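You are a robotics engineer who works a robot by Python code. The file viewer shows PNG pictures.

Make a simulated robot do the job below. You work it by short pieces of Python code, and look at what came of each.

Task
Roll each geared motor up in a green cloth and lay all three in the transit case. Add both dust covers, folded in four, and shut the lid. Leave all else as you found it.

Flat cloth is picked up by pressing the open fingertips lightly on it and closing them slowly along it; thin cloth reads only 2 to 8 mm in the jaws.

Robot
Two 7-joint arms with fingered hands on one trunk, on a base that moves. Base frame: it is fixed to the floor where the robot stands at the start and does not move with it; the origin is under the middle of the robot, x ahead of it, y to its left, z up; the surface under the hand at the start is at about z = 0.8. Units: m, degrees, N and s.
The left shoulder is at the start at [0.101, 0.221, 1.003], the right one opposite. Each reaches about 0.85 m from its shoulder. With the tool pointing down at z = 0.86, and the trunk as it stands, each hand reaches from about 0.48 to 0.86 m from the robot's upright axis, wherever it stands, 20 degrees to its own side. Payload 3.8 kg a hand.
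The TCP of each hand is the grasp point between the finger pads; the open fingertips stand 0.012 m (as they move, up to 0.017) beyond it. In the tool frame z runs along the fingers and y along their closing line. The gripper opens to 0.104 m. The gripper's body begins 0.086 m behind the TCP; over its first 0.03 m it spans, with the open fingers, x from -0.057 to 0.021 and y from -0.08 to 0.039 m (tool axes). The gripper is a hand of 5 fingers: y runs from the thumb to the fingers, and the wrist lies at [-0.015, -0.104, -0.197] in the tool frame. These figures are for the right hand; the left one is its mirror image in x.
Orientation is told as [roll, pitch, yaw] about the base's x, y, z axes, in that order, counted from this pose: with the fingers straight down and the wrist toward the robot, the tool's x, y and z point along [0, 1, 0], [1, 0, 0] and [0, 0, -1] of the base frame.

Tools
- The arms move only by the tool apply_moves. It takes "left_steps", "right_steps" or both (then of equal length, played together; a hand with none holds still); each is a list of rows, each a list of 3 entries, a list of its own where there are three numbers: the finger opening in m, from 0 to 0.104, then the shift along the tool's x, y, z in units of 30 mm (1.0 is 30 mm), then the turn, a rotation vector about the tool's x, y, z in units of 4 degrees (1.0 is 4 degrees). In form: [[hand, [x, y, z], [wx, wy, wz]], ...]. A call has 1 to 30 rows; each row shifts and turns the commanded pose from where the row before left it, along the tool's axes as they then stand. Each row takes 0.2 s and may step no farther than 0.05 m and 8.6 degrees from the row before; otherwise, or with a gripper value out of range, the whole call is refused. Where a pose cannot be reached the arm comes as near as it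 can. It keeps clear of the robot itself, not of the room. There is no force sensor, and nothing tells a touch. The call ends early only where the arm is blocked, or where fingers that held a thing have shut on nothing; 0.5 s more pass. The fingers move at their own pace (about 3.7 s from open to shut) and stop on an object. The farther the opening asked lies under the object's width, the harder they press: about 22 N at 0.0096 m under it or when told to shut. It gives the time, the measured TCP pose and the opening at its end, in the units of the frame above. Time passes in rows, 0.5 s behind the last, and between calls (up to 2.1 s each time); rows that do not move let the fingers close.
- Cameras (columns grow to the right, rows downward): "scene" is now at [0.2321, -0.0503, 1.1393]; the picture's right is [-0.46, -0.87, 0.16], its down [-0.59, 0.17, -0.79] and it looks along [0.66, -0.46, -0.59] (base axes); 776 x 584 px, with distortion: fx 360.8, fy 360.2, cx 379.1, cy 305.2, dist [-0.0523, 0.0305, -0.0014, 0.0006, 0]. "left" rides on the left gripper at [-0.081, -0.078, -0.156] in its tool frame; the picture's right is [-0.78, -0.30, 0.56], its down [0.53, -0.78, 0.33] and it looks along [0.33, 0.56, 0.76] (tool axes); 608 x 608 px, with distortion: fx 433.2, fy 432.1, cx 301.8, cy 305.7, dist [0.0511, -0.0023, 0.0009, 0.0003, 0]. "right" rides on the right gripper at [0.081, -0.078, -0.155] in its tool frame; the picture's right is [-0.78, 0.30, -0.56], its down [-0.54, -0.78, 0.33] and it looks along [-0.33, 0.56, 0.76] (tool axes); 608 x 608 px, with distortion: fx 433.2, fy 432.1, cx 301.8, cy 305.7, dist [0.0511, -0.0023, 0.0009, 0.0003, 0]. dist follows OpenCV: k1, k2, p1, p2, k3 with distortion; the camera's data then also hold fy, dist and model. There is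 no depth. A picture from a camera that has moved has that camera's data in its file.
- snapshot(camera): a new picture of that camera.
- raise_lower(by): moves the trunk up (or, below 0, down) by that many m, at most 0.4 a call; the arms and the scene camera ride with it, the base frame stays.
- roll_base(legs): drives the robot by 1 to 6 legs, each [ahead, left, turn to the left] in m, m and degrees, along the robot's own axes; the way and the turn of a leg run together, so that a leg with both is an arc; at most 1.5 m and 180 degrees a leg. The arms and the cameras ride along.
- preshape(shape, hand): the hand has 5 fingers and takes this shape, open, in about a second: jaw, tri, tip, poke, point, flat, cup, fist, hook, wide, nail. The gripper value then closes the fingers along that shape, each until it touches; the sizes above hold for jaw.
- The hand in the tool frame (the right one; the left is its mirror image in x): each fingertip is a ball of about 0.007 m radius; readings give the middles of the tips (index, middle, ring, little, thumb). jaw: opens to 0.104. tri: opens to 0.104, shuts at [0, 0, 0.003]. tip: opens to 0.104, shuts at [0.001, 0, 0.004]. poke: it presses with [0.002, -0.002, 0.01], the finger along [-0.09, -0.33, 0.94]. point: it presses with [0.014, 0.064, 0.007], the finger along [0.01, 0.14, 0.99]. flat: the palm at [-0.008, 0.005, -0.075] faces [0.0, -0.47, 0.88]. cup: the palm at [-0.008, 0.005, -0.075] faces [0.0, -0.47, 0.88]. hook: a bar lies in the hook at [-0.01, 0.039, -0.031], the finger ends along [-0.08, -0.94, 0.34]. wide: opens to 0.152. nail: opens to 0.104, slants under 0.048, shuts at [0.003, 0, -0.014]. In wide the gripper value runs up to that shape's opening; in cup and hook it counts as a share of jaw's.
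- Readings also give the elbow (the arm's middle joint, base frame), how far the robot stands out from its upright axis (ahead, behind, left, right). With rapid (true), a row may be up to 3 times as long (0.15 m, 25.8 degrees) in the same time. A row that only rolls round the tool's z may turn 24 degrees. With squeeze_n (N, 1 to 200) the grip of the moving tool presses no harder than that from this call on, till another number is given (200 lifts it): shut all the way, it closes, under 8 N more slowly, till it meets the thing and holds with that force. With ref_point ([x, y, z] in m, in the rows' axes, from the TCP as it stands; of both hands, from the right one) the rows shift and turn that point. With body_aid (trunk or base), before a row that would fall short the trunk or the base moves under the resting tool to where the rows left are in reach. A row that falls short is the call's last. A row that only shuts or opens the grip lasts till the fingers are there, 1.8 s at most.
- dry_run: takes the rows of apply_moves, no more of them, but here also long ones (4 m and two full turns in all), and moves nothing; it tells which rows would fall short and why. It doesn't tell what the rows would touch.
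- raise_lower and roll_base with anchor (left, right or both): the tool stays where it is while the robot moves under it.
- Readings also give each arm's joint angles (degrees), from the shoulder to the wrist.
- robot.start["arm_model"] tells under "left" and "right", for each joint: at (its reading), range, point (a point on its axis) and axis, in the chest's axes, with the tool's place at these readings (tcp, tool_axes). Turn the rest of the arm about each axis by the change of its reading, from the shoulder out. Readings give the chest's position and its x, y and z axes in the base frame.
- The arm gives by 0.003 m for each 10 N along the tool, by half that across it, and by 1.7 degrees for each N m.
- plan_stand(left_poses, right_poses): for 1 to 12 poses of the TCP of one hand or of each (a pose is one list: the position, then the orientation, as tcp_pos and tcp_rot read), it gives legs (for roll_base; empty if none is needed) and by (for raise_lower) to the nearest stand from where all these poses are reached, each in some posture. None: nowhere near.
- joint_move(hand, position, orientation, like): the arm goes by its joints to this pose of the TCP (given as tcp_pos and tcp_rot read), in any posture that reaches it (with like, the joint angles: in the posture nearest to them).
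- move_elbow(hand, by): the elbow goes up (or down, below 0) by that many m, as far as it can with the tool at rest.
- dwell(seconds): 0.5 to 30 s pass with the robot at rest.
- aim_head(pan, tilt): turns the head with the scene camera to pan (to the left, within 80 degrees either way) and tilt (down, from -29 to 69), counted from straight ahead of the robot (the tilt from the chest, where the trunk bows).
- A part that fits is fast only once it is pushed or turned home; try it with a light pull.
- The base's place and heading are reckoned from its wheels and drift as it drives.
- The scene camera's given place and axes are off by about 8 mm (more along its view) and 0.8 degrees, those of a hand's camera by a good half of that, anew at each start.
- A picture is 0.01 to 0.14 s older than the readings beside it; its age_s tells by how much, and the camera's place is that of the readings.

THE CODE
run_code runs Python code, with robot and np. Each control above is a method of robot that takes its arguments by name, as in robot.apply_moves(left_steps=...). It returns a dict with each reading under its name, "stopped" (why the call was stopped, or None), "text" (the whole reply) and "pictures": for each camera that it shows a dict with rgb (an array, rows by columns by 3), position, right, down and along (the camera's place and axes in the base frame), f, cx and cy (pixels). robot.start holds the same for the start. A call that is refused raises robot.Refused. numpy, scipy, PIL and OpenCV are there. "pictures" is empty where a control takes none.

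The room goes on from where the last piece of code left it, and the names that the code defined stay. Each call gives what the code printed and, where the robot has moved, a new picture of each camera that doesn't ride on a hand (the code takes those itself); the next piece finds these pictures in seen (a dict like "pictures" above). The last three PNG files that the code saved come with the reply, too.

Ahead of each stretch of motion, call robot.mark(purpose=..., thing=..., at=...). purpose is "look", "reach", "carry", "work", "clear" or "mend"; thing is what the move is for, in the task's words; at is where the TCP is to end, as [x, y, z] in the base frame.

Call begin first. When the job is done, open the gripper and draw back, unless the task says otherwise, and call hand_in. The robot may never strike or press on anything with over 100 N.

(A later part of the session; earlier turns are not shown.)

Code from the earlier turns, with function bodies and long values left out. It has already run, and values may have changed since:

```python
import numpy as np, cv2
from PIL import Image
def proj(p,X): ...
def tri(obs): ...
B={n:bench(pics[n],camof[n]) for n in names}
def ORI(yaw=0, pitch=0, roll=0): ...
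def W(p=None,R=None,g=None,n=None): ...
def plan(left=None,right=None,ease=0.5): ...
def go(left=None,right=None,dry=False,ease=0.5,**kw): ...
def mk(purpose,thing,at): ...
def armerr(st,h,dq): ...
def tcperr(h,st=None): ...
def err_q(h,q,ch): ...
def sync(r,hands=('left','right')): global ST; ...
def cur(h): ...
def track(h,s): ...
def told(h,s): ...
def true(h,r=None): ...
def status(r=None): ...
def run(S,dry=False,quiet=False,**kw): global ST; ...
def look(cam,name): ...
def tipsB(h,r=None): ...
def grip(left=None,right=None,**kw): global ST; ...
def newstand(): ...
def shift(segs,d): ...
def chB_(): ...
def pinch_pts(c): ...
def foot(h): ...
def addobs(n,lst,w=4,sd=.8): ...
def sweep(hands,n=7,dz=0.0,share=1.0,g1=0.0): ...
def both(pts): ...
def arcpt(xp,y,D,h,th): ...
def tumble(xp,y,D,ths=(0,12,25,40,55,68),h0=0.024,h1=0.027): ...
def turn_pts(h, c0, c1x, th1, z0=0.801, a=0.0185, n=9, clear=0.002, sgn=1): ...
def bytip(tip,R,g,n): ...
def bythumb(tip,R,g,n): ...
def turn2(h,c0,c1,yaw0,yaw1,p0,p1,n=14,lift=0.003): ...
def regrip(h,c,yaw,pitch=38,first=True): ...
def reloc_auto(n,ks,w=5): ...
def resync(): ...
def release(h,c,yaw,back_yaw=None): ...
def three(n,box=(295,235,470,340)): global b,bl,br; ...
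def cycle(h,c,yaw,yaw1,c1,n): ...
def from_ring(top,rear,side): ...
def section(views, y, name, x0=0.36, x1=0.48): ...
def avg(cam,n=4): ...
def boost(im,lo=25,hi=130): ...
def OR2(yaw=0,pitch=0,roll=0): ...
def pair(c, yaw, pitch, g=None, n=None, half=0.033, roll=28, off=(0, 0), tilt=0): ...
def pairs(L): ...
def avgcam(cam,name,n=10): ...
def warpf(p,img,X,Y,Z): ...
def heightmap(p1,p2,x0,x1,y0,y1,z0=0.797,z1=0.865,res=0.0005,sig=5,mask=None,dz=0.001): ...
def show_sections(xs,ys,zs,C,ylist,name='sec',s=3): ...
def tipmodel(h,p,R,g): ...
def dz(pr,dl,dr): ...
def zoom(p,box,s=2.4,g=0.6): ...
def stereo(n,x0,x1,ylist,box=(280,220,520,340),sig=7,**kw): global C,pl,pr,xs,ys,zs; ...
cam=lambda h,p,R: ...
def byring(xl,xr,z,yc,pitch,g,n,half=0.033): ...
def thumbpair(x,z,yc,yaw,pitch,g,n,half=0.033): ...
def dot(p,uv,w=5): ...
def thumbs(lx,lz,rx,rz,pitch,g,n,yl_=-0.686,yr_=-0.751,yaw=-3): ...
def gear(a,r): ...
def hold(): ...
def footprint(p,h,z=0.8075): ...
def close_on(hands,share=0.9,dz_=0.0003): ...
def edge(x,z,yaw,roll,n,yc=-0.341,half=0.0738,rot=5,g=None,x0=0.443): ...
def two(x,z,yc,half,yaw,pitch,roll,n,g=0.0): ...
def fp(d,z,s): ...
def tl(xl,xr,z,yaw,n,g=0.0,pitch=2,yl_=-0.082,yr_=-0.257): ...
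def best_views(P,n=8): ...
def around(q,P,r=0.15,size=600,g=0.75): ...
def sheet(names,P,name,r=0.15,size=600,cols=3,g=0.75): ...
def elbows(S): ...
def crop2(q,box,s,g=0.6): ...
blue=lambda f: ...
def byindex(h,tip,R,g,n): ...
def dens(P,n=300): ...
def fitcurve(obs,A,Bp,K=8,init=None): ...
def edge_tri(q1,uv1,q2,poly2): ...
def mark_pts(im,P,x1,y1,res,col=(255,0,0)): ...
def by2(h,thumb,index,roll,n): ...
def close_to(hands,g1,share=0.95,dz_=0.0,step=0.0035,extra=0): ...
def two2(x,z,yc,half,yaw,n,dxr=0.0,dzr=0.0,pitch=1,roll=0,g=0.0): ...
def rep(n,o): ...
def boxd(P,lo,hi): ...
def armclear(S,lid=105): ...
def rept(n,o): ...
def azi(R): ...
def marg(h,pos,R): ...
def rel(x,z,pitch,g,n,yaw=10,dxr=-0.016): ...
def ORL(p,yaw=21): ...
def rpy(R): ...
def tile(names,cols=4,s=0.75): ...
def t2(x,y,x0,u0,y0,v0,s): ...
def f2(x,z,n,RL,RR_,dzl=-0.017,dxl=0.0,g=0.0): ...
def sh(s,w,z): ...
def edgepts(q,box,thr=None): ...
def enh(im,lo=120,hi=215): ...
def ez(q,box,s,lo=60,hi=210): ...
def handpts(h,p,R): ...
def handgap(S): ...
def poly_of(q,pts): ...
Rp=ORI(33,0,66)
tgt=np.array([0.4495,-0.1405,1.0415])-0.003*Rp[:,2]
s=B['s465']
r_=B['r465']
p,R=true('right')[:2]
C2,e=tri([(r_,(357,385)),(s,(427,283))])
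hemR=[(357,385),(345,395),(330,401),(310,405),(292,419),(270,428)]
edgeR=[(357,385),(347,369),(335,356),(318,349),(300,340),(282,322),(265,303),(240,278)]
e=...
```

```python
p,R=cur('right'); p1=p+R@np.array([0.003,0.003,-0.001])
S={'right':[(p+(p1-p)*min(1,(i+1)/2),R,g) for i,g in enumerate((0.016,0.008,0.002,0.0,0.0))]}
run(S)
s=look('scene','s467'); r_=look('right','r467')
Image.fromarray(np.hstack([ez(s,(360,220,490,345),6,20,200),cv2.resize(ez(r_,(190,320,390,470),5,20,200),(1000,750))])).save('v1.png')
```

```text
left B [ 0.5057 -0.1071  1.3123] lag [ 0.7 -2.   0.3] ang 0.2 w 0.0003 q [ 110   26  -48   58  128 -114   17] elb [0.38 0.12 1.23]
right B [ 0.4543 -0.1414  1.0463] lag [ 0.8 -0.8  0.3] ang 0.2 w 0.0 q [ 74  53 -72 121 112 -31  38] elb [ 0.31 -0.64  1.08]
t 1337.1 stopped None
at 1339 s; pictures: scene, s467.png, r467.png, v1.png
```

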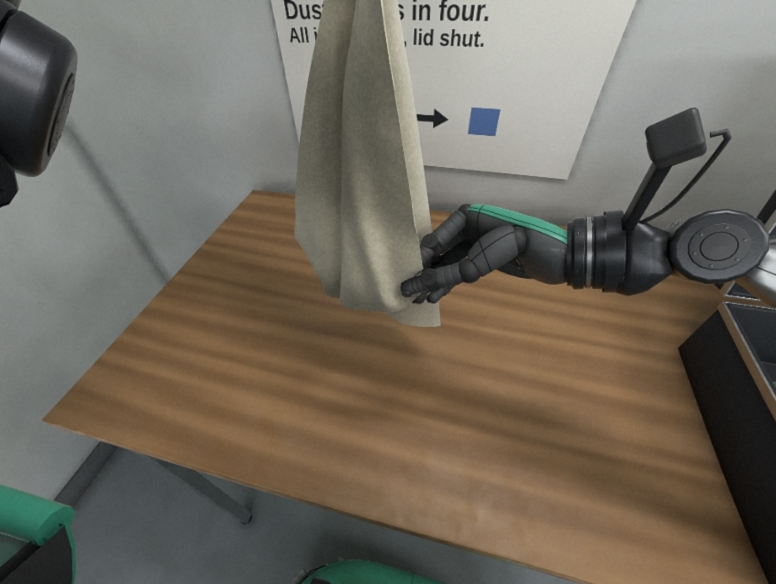

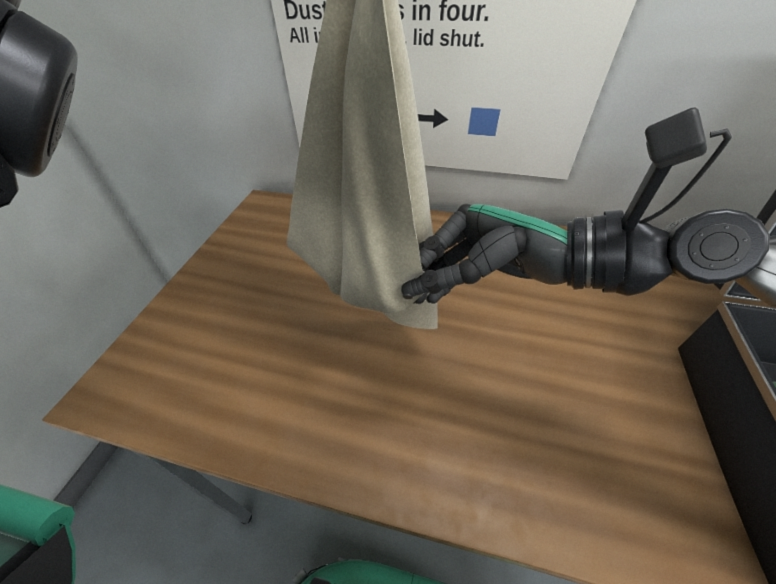

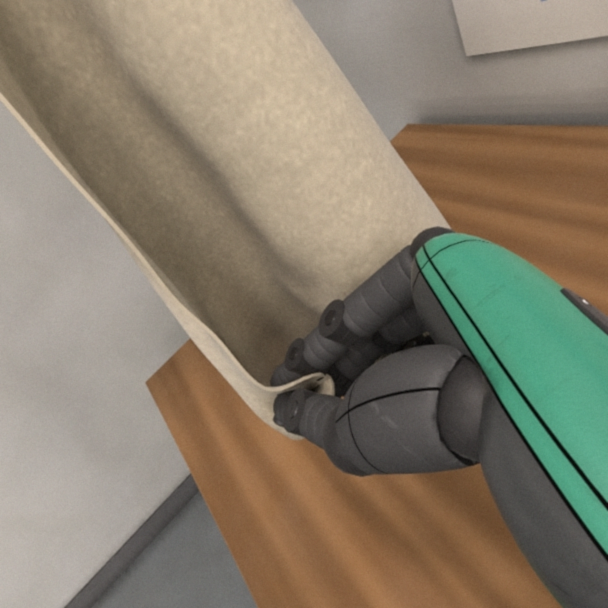

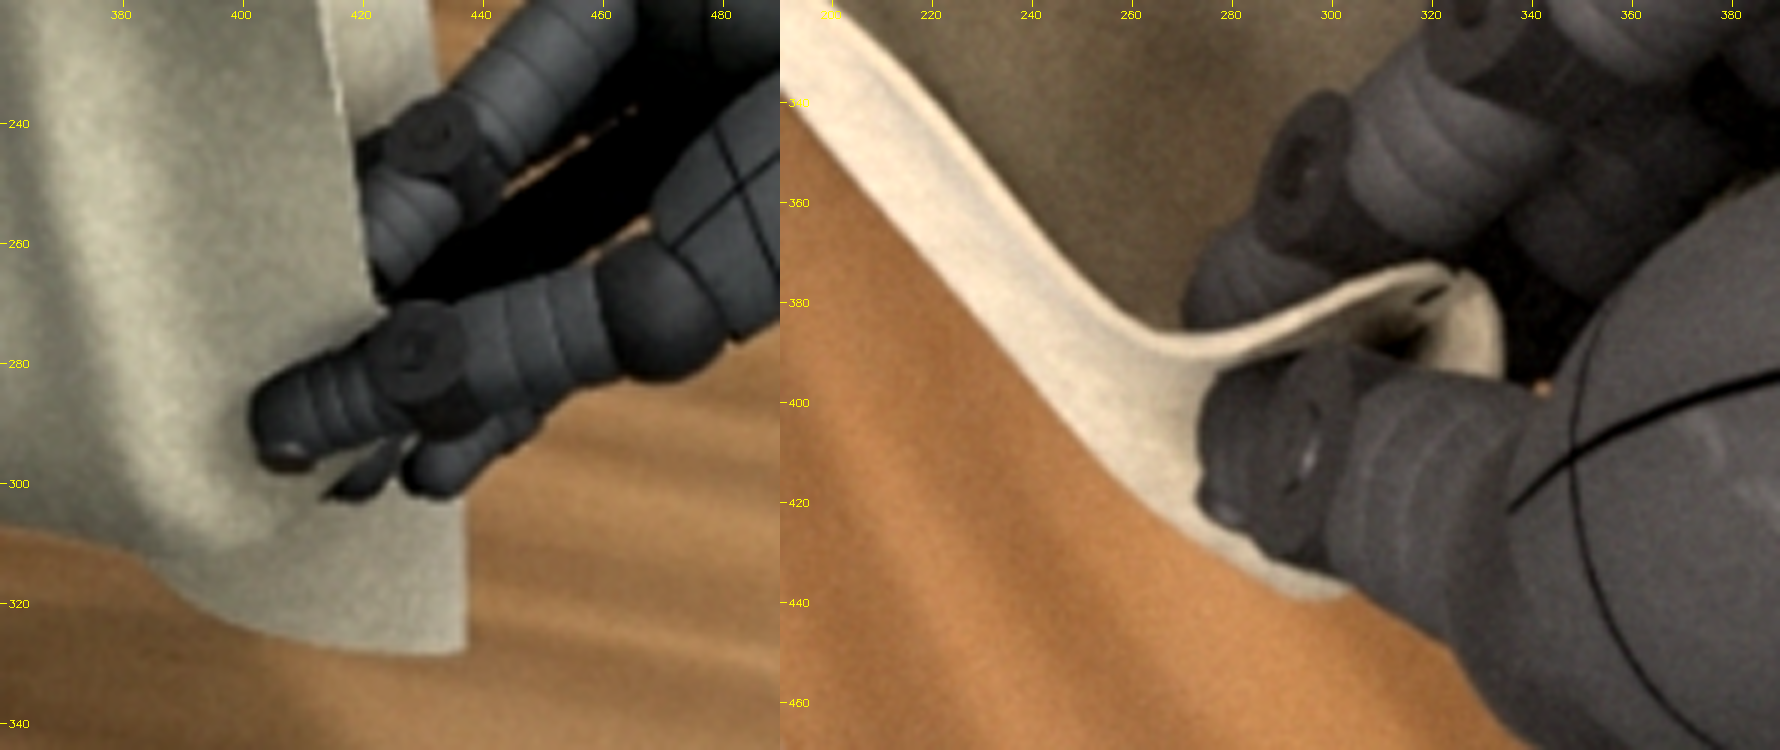

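```python
ch=chB_()
pts=[(0.52,1.20),(0.62,1.115),(0.72,1.022),(0.745,0.978),(0.66,0.905),(0.56,0.812),(0.53,0.812)]
for x,z in pts:
    print('R',x,z,[((yw,pt,rl),marg('right',(x,-0.25,z),ORI(yw,pt,rl))) for yw,pt,rl in [(0,0,10),(0,20,10),(0,30,0),(0,20,-15),(0,40,10),(10,20,25)]])
for x,z in pts:
    print('L',x,z,[((yw,pt,rl),marg('left',(x,0.022,z),ORI(yw,pt,rl))) for yw,pt,rl in [(-15,0,-45),(-15,20,-45),(0,15,-60),(-40,20,-30),(-60,20,-15),(-80,20,0)]])
```

```text
R 0.52 1.2 [((0, 0, 10), 27.0), ((0, 20, 10), 16.0), ((0, 30, 0), 12.0), ((0, 20, -15), 19.0), ((0, 40, 10), 4.0), ((10, 20, 25), 13.0)]
R 0.62 1.115 [((0, 0, 10), 36.0), ((0, 20, 10), 26.0), ((0, 30, 0), 22.0), ((0, 20, -15), 26.0), ((0, 40, 10), 16.0), ((10, 20, 25), 25.0)]
R 0.72 1.022 [((0, 0, 10), 44.0), ((0, 20, 10), 46.0), ((0, 30, 0), 40.0), ((0, 20, -15), 34.0), ((0, 40, 10), 37.0), ((10, 20, 25), 46.0)]
R 0.745 0.978 [((0, 0, 10), 48.0), ((0, 20, 10), 50.0), ((0, 30, 0), 46.0), ((0, 20, -15), 37.0), ((0, 40, 10), 45.0), ((10, 20, 25), 53.0)]
R 0.66 0.905 [((0, 0, 10), 46.0), ((0, 20, 10), 35.0), ((0, 30, 0), 34.0), ((0, 20, -15), 29.0), ((0, 40, 10), 32.0), ((10, 20, 25), 35.0)]
R 0.56 0.812 [((0, 0, 10), 29.0), ((0, 20, 10), 23.0), ((0, 30, 0), 25.0), ((0, 20, -15), 28.0), ((0, 40, 10), 27.0), ((10, 20, 25), 24.0)]
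R 0.53 0.812 [((0, 0, 10), 23.0), ((0, 20, 10), 19.0), ((0, 30, 0), 21.0), ((0, 20, -15), 21.0), ((0, 40, 10), 23.0), ((10, 20, 25), 19.0)]
L 0.52 1.2 [((-15, 0, -45), 37.0), ((-15, 20, -45), 20.0), ((0, 15, -60), 13.0), ((-40, 20, -30), 35.0), ((-60, 20, -15), 32.0), ((-80, 20, 0), 22.0)]
L 0.62 1.115 [((-15, 0, -45), 42.0), ((-15, 20, -45), 34.0), ((0, 15, -60), 28.0), ((-40, 20, -30), 43.0), ((-60, 20, -15), 35.0), ((-80, 20, 0), 28.0)]
L 0.72 1.022 [((-15, 0, -45), 42.0), ((-15, 20, -45), 58.0), ((0, 15, -60), 52.0), ((-40, 20, -30), 43.0), ((-60, 20, -15), 33.0), ((-80, 20, 0), 24.0)]
L 0.745 0.978 [((-15, 0, -45), 42.0), ((-15, 20, -45), 68.0), ((0, 15, -60), 62.0), ((-40, 20, -30), 43.0), ((-60, 20, -15), 30.0), ((-80, 20, 0), -1)]
L 0.66 0.905 [((-15, 0, -45), 49.0), ((-15, 20, -45), 49.0), ((0, 15, -60), 46.0), ((-40, 20, -30), 49.0), ((-60, 20, -15), 41.0), ((-80, 20, 0), 34.0)]
L 0.56 0.812 [((-15, 0, -45), 50.0), ((-15, 20, -45), 39.0), ((0, 15, -60), 39.0), ((-40, 20, -30), 49.0), ((-60, 20, -15), 51.0), ((-80, 20, 0), 41.0)]
L 0.53 0.812 [((-15, 0, -45), 43.0), ((-15, 20, -45), 34.0), ((0, 15, -60), 34.0), ((-40, 20, -30), 43.0), ((-60, 20, -15), 47.0), ((-80, 20, 0), 48.0)]
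at 1339 s; pictures: none, as the robot has not moved
```

```python
L=[(W((0.51,-0.07,1.308),ORI(-46,-7,-45),0.0,5),W((0.475,-0.197,1.088),ORI(23,2,53),0.0,5)),
   (W((0.515,-0.025,1.285),ORI(-33,-2,-46),0.0,5),W((0.50,-0.238,1.15),ORI(11,5,35),0.0,5)),
   (W((0.52,0.010,1.235),ORI(-23,3,-47),0.0,4),W((0.515,-0.245,1.19),ORI(3,8,19),0.0,4)),
   (W((0.52,0.017,1.19),ORI(-18,5,-48),0.0,4),W((0.52,-0.247,1.195),ORI(0,10,10),0.0,4))]
S=plan(**pairs(L))
print([round(np.linalg.norm(a[0]-c[0]),3) for a,c in zip(S['left'],S['right'])])
elbows(S); armclear(S); handgap(S)
if run(S,dry=True):
    mk('work','dust cover (beige): spread between the hands',(0.52,-0.247,1.195)); run(S); robot.dwell(seconds=1.5)
    s=look('scene','s468'); l=look('left','l468'); r_=look('right','r468')
    Image.fromarray(np.hstack([l['rgb'],r_['rgb']])).save('v1.png')
```

```text
[np.float64(0.269), np.float64(0.265), np.float64(0.261), np.float64(0.258), np.float64(0.256), np.float64(0.255), np.float64(0.253), np.float64(0.252), np.float64(0.252), np.float64(0.253), np.float64(0.253), np.float64(0.254), np.float64(0.257), np.float64(0.259), np.float64(0.26), np.float64(0.261), np.float64(0.263), np.float64(0.264)]
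left elbow zmin 1.15 end [0.18 0.3  1.16] margin 3.0 j 5 qend [ 78.  84. -43. 110. 127. -63.  28.]
right elbow zmin 1.1 end [ 0.33 -0.6   1.26] margin 13.0 j 3 qend [124.  42. -76. 120.  78. -91.  83.]
left axis to case (np.float64(0.649), 0, 0) lid (np.float64(0.652), 0, 23) table (np.float64(0.36), 12, 11)
right axis to case (np.float64(0.193), 0, 11) lid (np.float64(0.308), 0, 21) table (np.float64(0.296), 0, 11)
hand gap (np.float64(0.222), (np.int64(5), np.int64(0)))
18 rows: every row is in reach
left B [0.52   0.015  1.1908] lag [-0.1 -2.   0.7] ang 0.3 w 0.0003 q [ 74  83 -38 110 126 -64  30] elb [0.18 0.3  1.15]
right B [ 0.521  -0.2478  1.1951] lag [ 1.  -0.9 -0.1] ang 0.2 w 0.0 q [122  43 -75 120  77 -91  82] elb [ 0.33 -0.6   1.26]
t 1342.7 stopped None
at 1345 s; pictures: scene, l468.png, r468.png, v1.png
```

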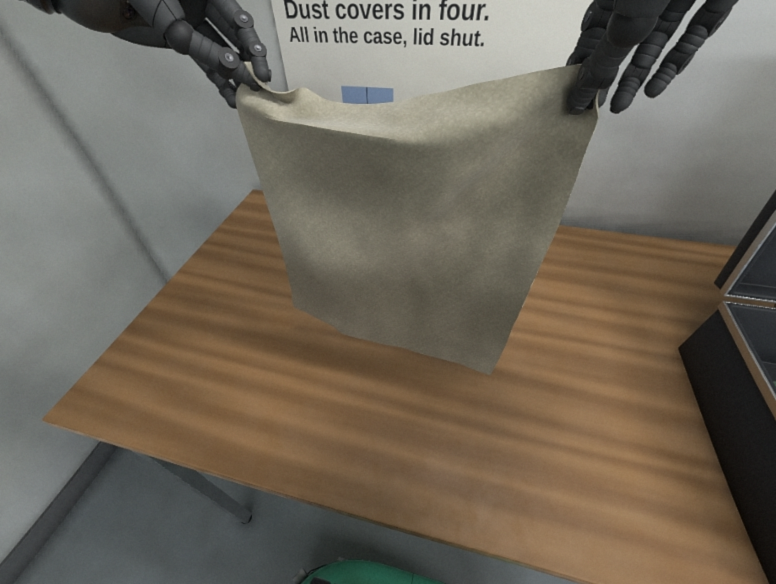

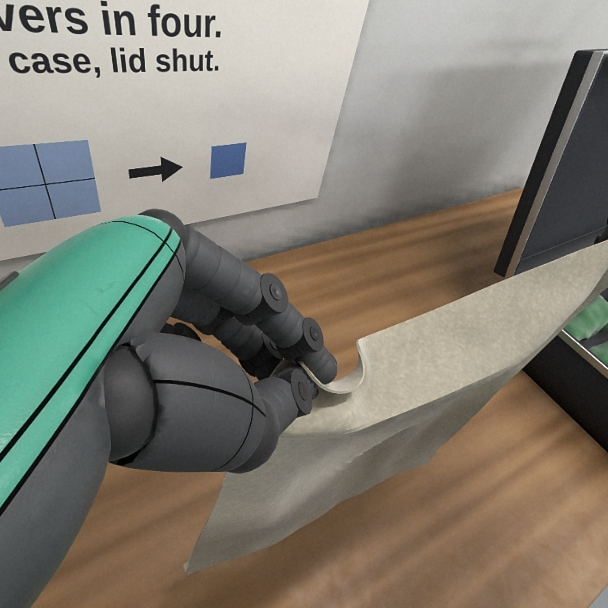

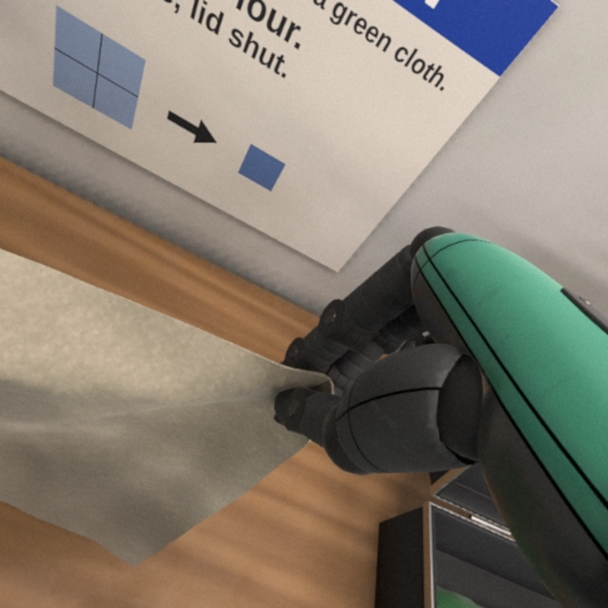

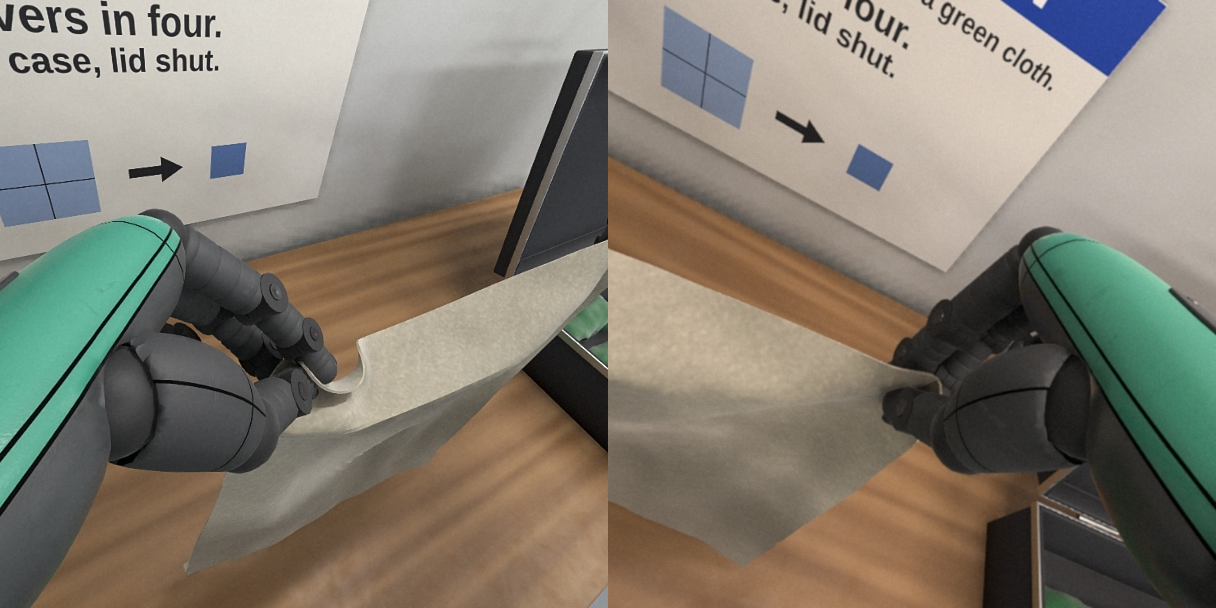

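```python
s=look('scene','s469'); l=look('left','l469'); r_=look('right','r469')
Image.fromarray(ez(s,(200,20,640,400),3,30,200)).save('v1.png')
Image.fromarray(np.hstack([ez(l,(170,300,420,600),3,30,220),ez(r_,(100,300,350,600),3,30,200)])).save('v2.png')
print(tri([(s,(293,303)),(l,(187,571))]),tri([(s,(491,374)),(r_,(137,563))]))
for X in tipsB('left'): print(X.round(4),proj(s,X).round(),proj(l,X).round())
```

```text
(array([0.5402, 0.0548, 0.874 ]), [array([ 0.3, -0.2]), array([-0.2,  0.7])]) (array([ 0.5097, -0.2551,  0.8333]), [array([-0.4, -0.1]), array([0.5, 0.2])])
[0.5226 0.0056 1.1958] [260.  73.] [323. 370.]
[0.5292 0.0179 1.1803] [256.  90.] [283. 388.]
[0.529  0.031  1.1696] [246. 102.] [254. 413.]
[0.5346 0.0504 1.1671] [232. 102.] [207. 424.]
[0.5236 0.0146 1.1921] [252.  77.] [302. 381.]
at 1345 s; pictures: r469.png, v1.png, v2.png
```

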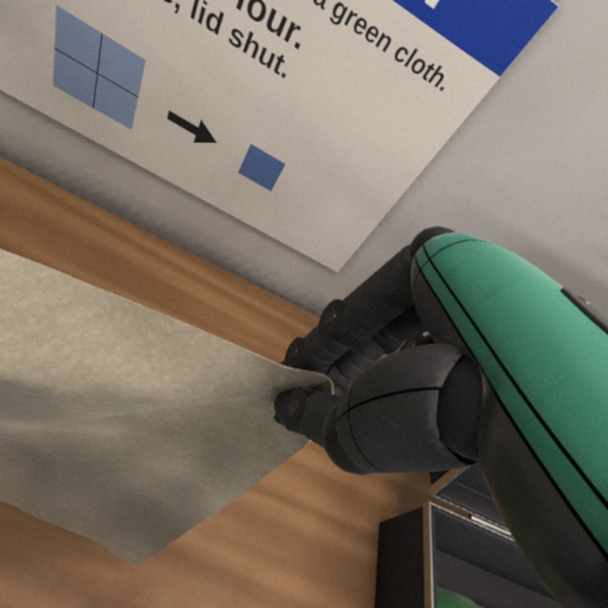

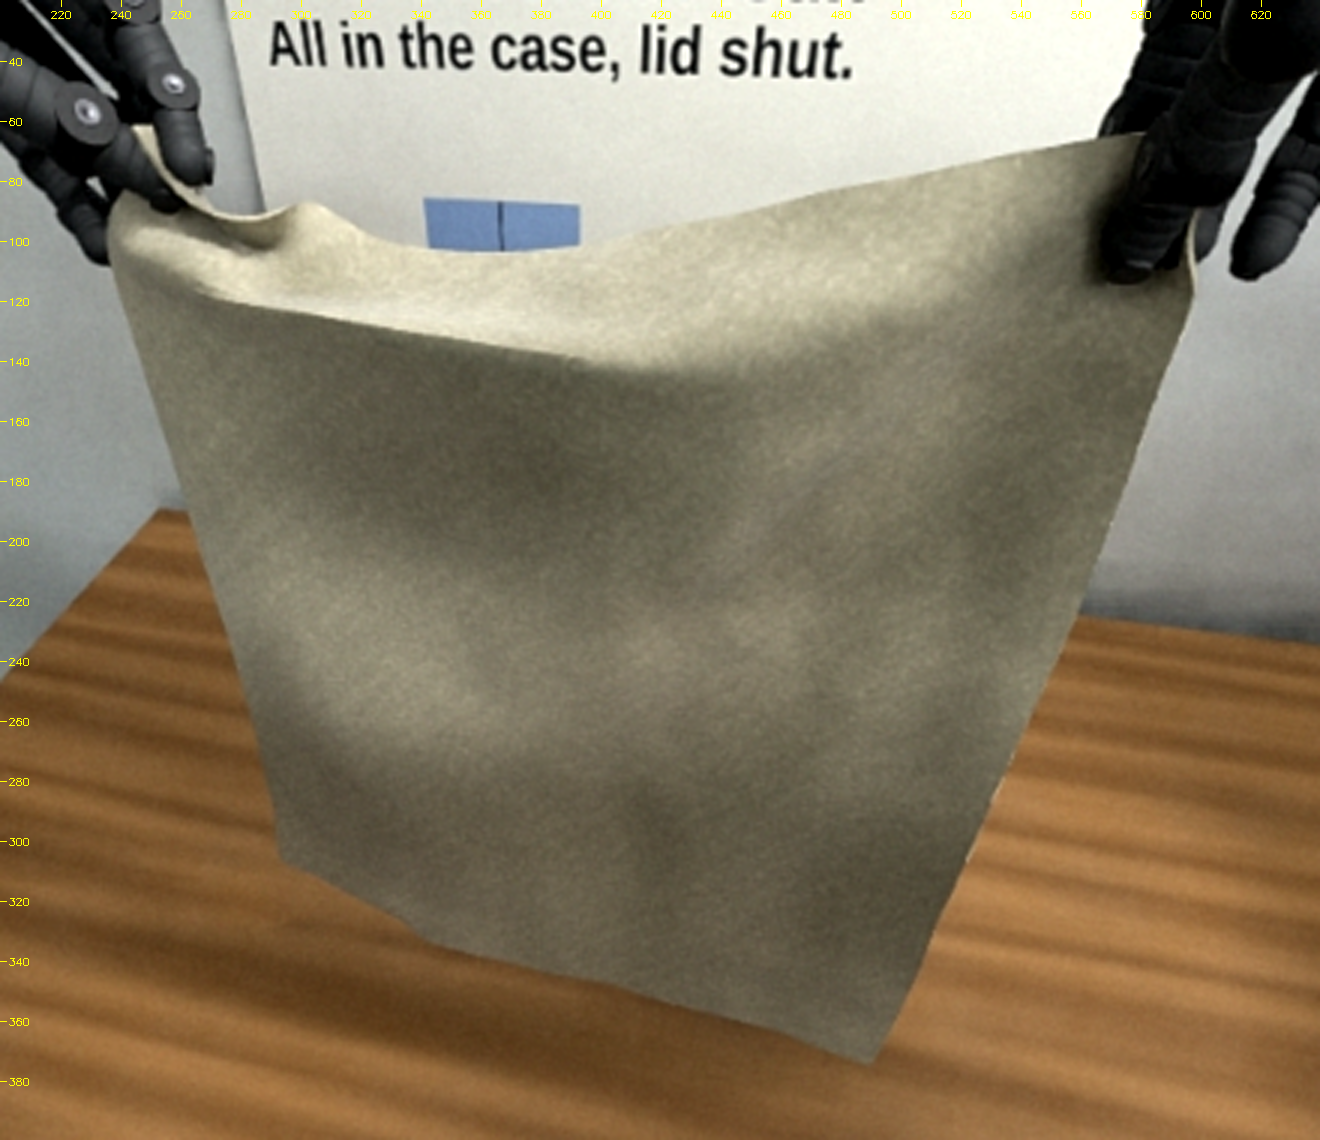

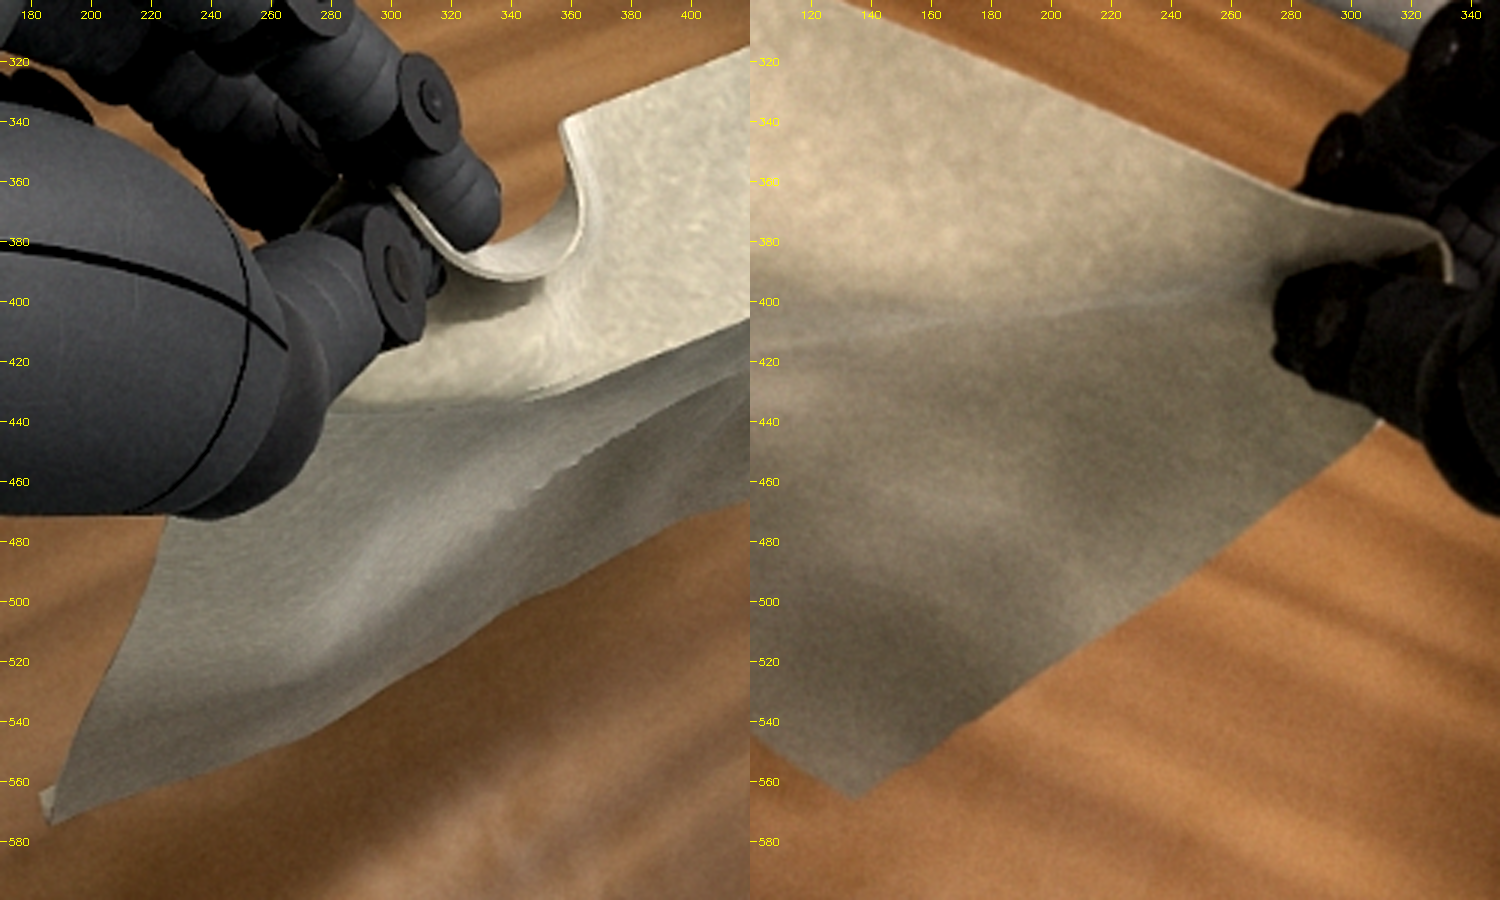

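```python
def avg(cam,n=6):
    qs=[look(cam,'tmp_'+cam) for i in range(n)]; q=dict(qs[-1]); q['rgb']=np.mean([a['rgb'].astype(float) for a in qs],0).round().astype(np.uint8); return q
la=avg('left'); sa=avg('scene')
Image.fromarray(np.hstack([ez(la,(160,480,310,600),6,50,190),ez(sa,(260,240,380,360),6,50,170)])).save('v1.png')
Image.fromarray(np.hstack([ez(B['s460'],(250,150,450,310),4,40,200),ez(B['s467'],(270,180,470,340),4,40,200)])).save('v2.png')
Image.fromarray(np.hstack([ez(B['l460'],(130,440,330,608),4,40,220),ez(B['l461'],(130,440,330,608),4,40,220)])).save('v3.png')
hemL=[(187,575),(230,561),(270,546),(310,522),(345,499),(410,466)]
for uv in [(305,312),(325,323),(345,335),(400,347)]: print(uv,edge_tri(s,uv,l,hemL))
```

```text
(305, 312) (array([0.5347, 0.035 , 0.8634]), np.float64(0.2))
(325, 323) (array([ 5.265e-01, -6.000e-04,  8.563e-01]), np.float64(0.0))
(345, 335) (array([ 0.5239, -0.0322,  0.839 ]), np.float64(0.2))
(400, 347) (array([ 0.523 , -0.1196,  0.8368]), np.float64(0.4))
at 1345 s; pictures: v1.png, v2.png, v3.png
```

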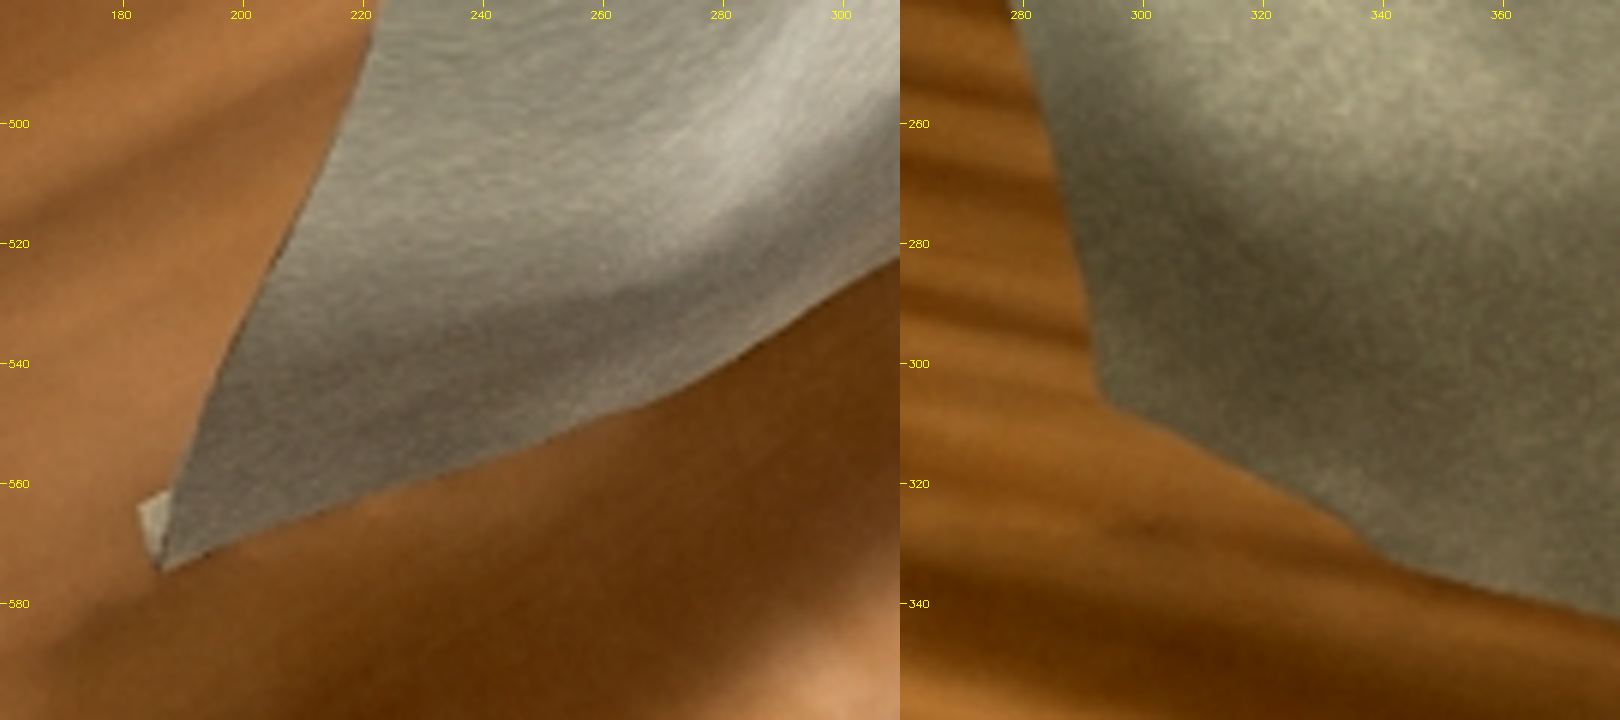

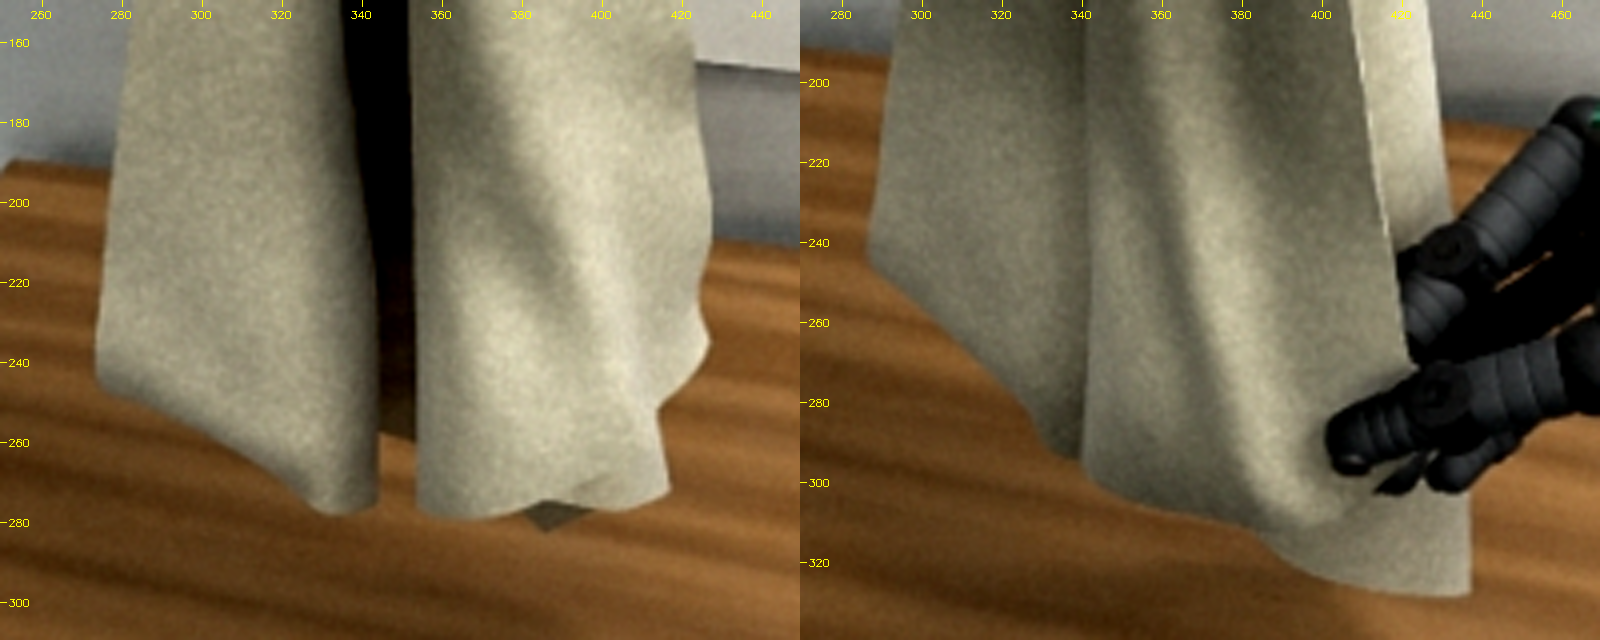

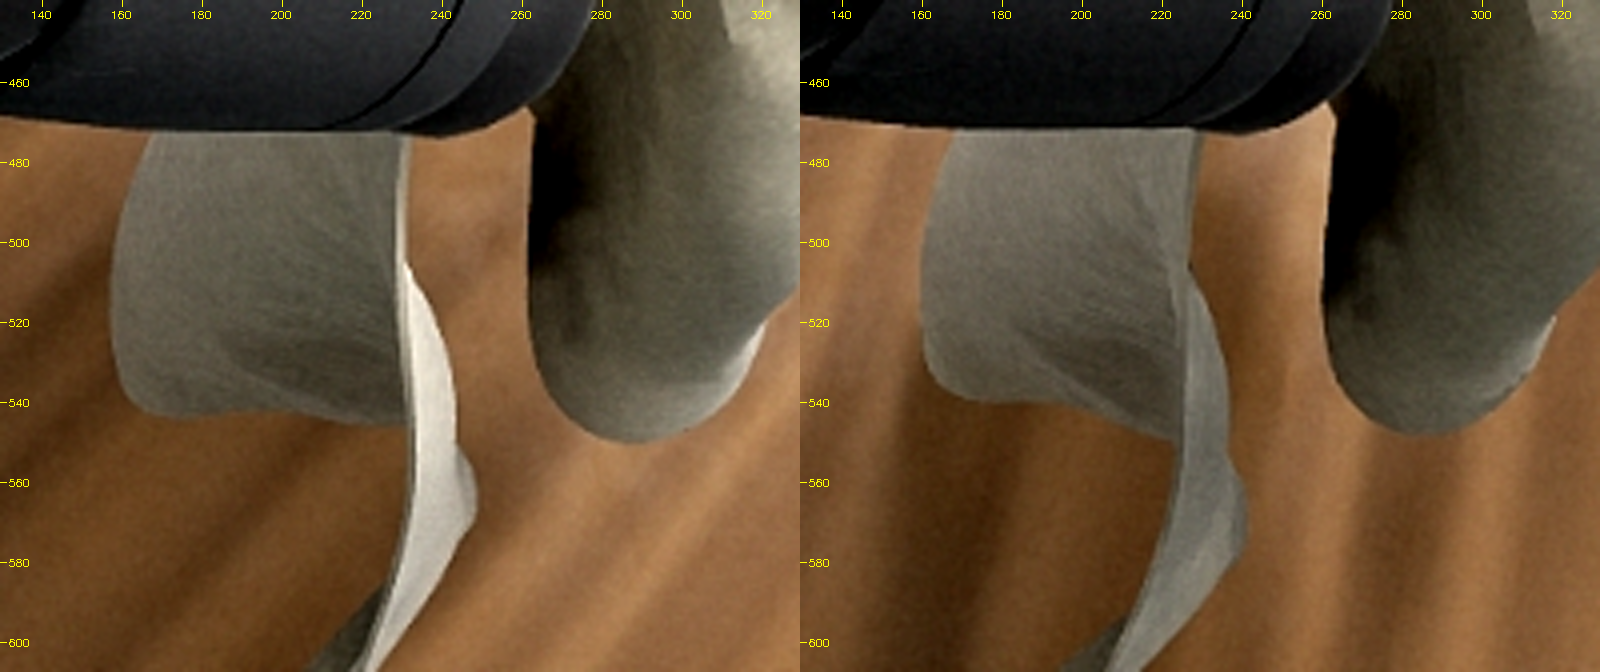

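```python
import re
names=[k for k in B if re.fullmatch(r's\d+',k) and 385<=int(k[1:])<=459]
print(names)
def contact(names,cols=5,w=380,name='v1.png'):
    ims=[]
    for k in names:
        im=B[k]['rgb']; im=cv2.resize(im,(w,int(w*im.shape[0]/im.shape[1])),interpolation=cv2.INTER_AREA).copy(); cv2.putText(im,k,(4,16),0,0.55,(255,255,0),2); ims.append(im)
    while len(ims)%cols: ims.append(np.zeros_like(ims[0]))
    Image.fromarray(np.vstack([np.hstack(ims[i:i+cols]) for i in range(0,len(ims),cols)])).save(name)
contact(names[:25],name='v1.png'); contact(names[25:50],name='v2.png')
```

```text
['s385', 's386', 's387', 's388', 's389', 's390', 's391', 's392', 's393', 's394', 's395', 's396', 's397', 's398', 's399', 's400', 's401', 's402', 's404', 's405', 's406', 's407', 's408', 's409', 's410', 's411', 's412', 's413', 's414', 's415', 's416', 's417', 's418', 's419', 's420', 's421', 's422', 's423', 's424', 's425', 's426', 's428', 's429', 's430', 's431', 's432', 's433', 's434', 's435', 's436', 's437', 's438', 's439', 's440', 's441', 's442', 's443', 's444', 's445', 's446', 's447', 's448', 's450', 's451', 's452', 's453', 's454', 's455', 's456', 's457', 's458', 's459']
at 1345 s; pictures: v1.png, v2.png
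```

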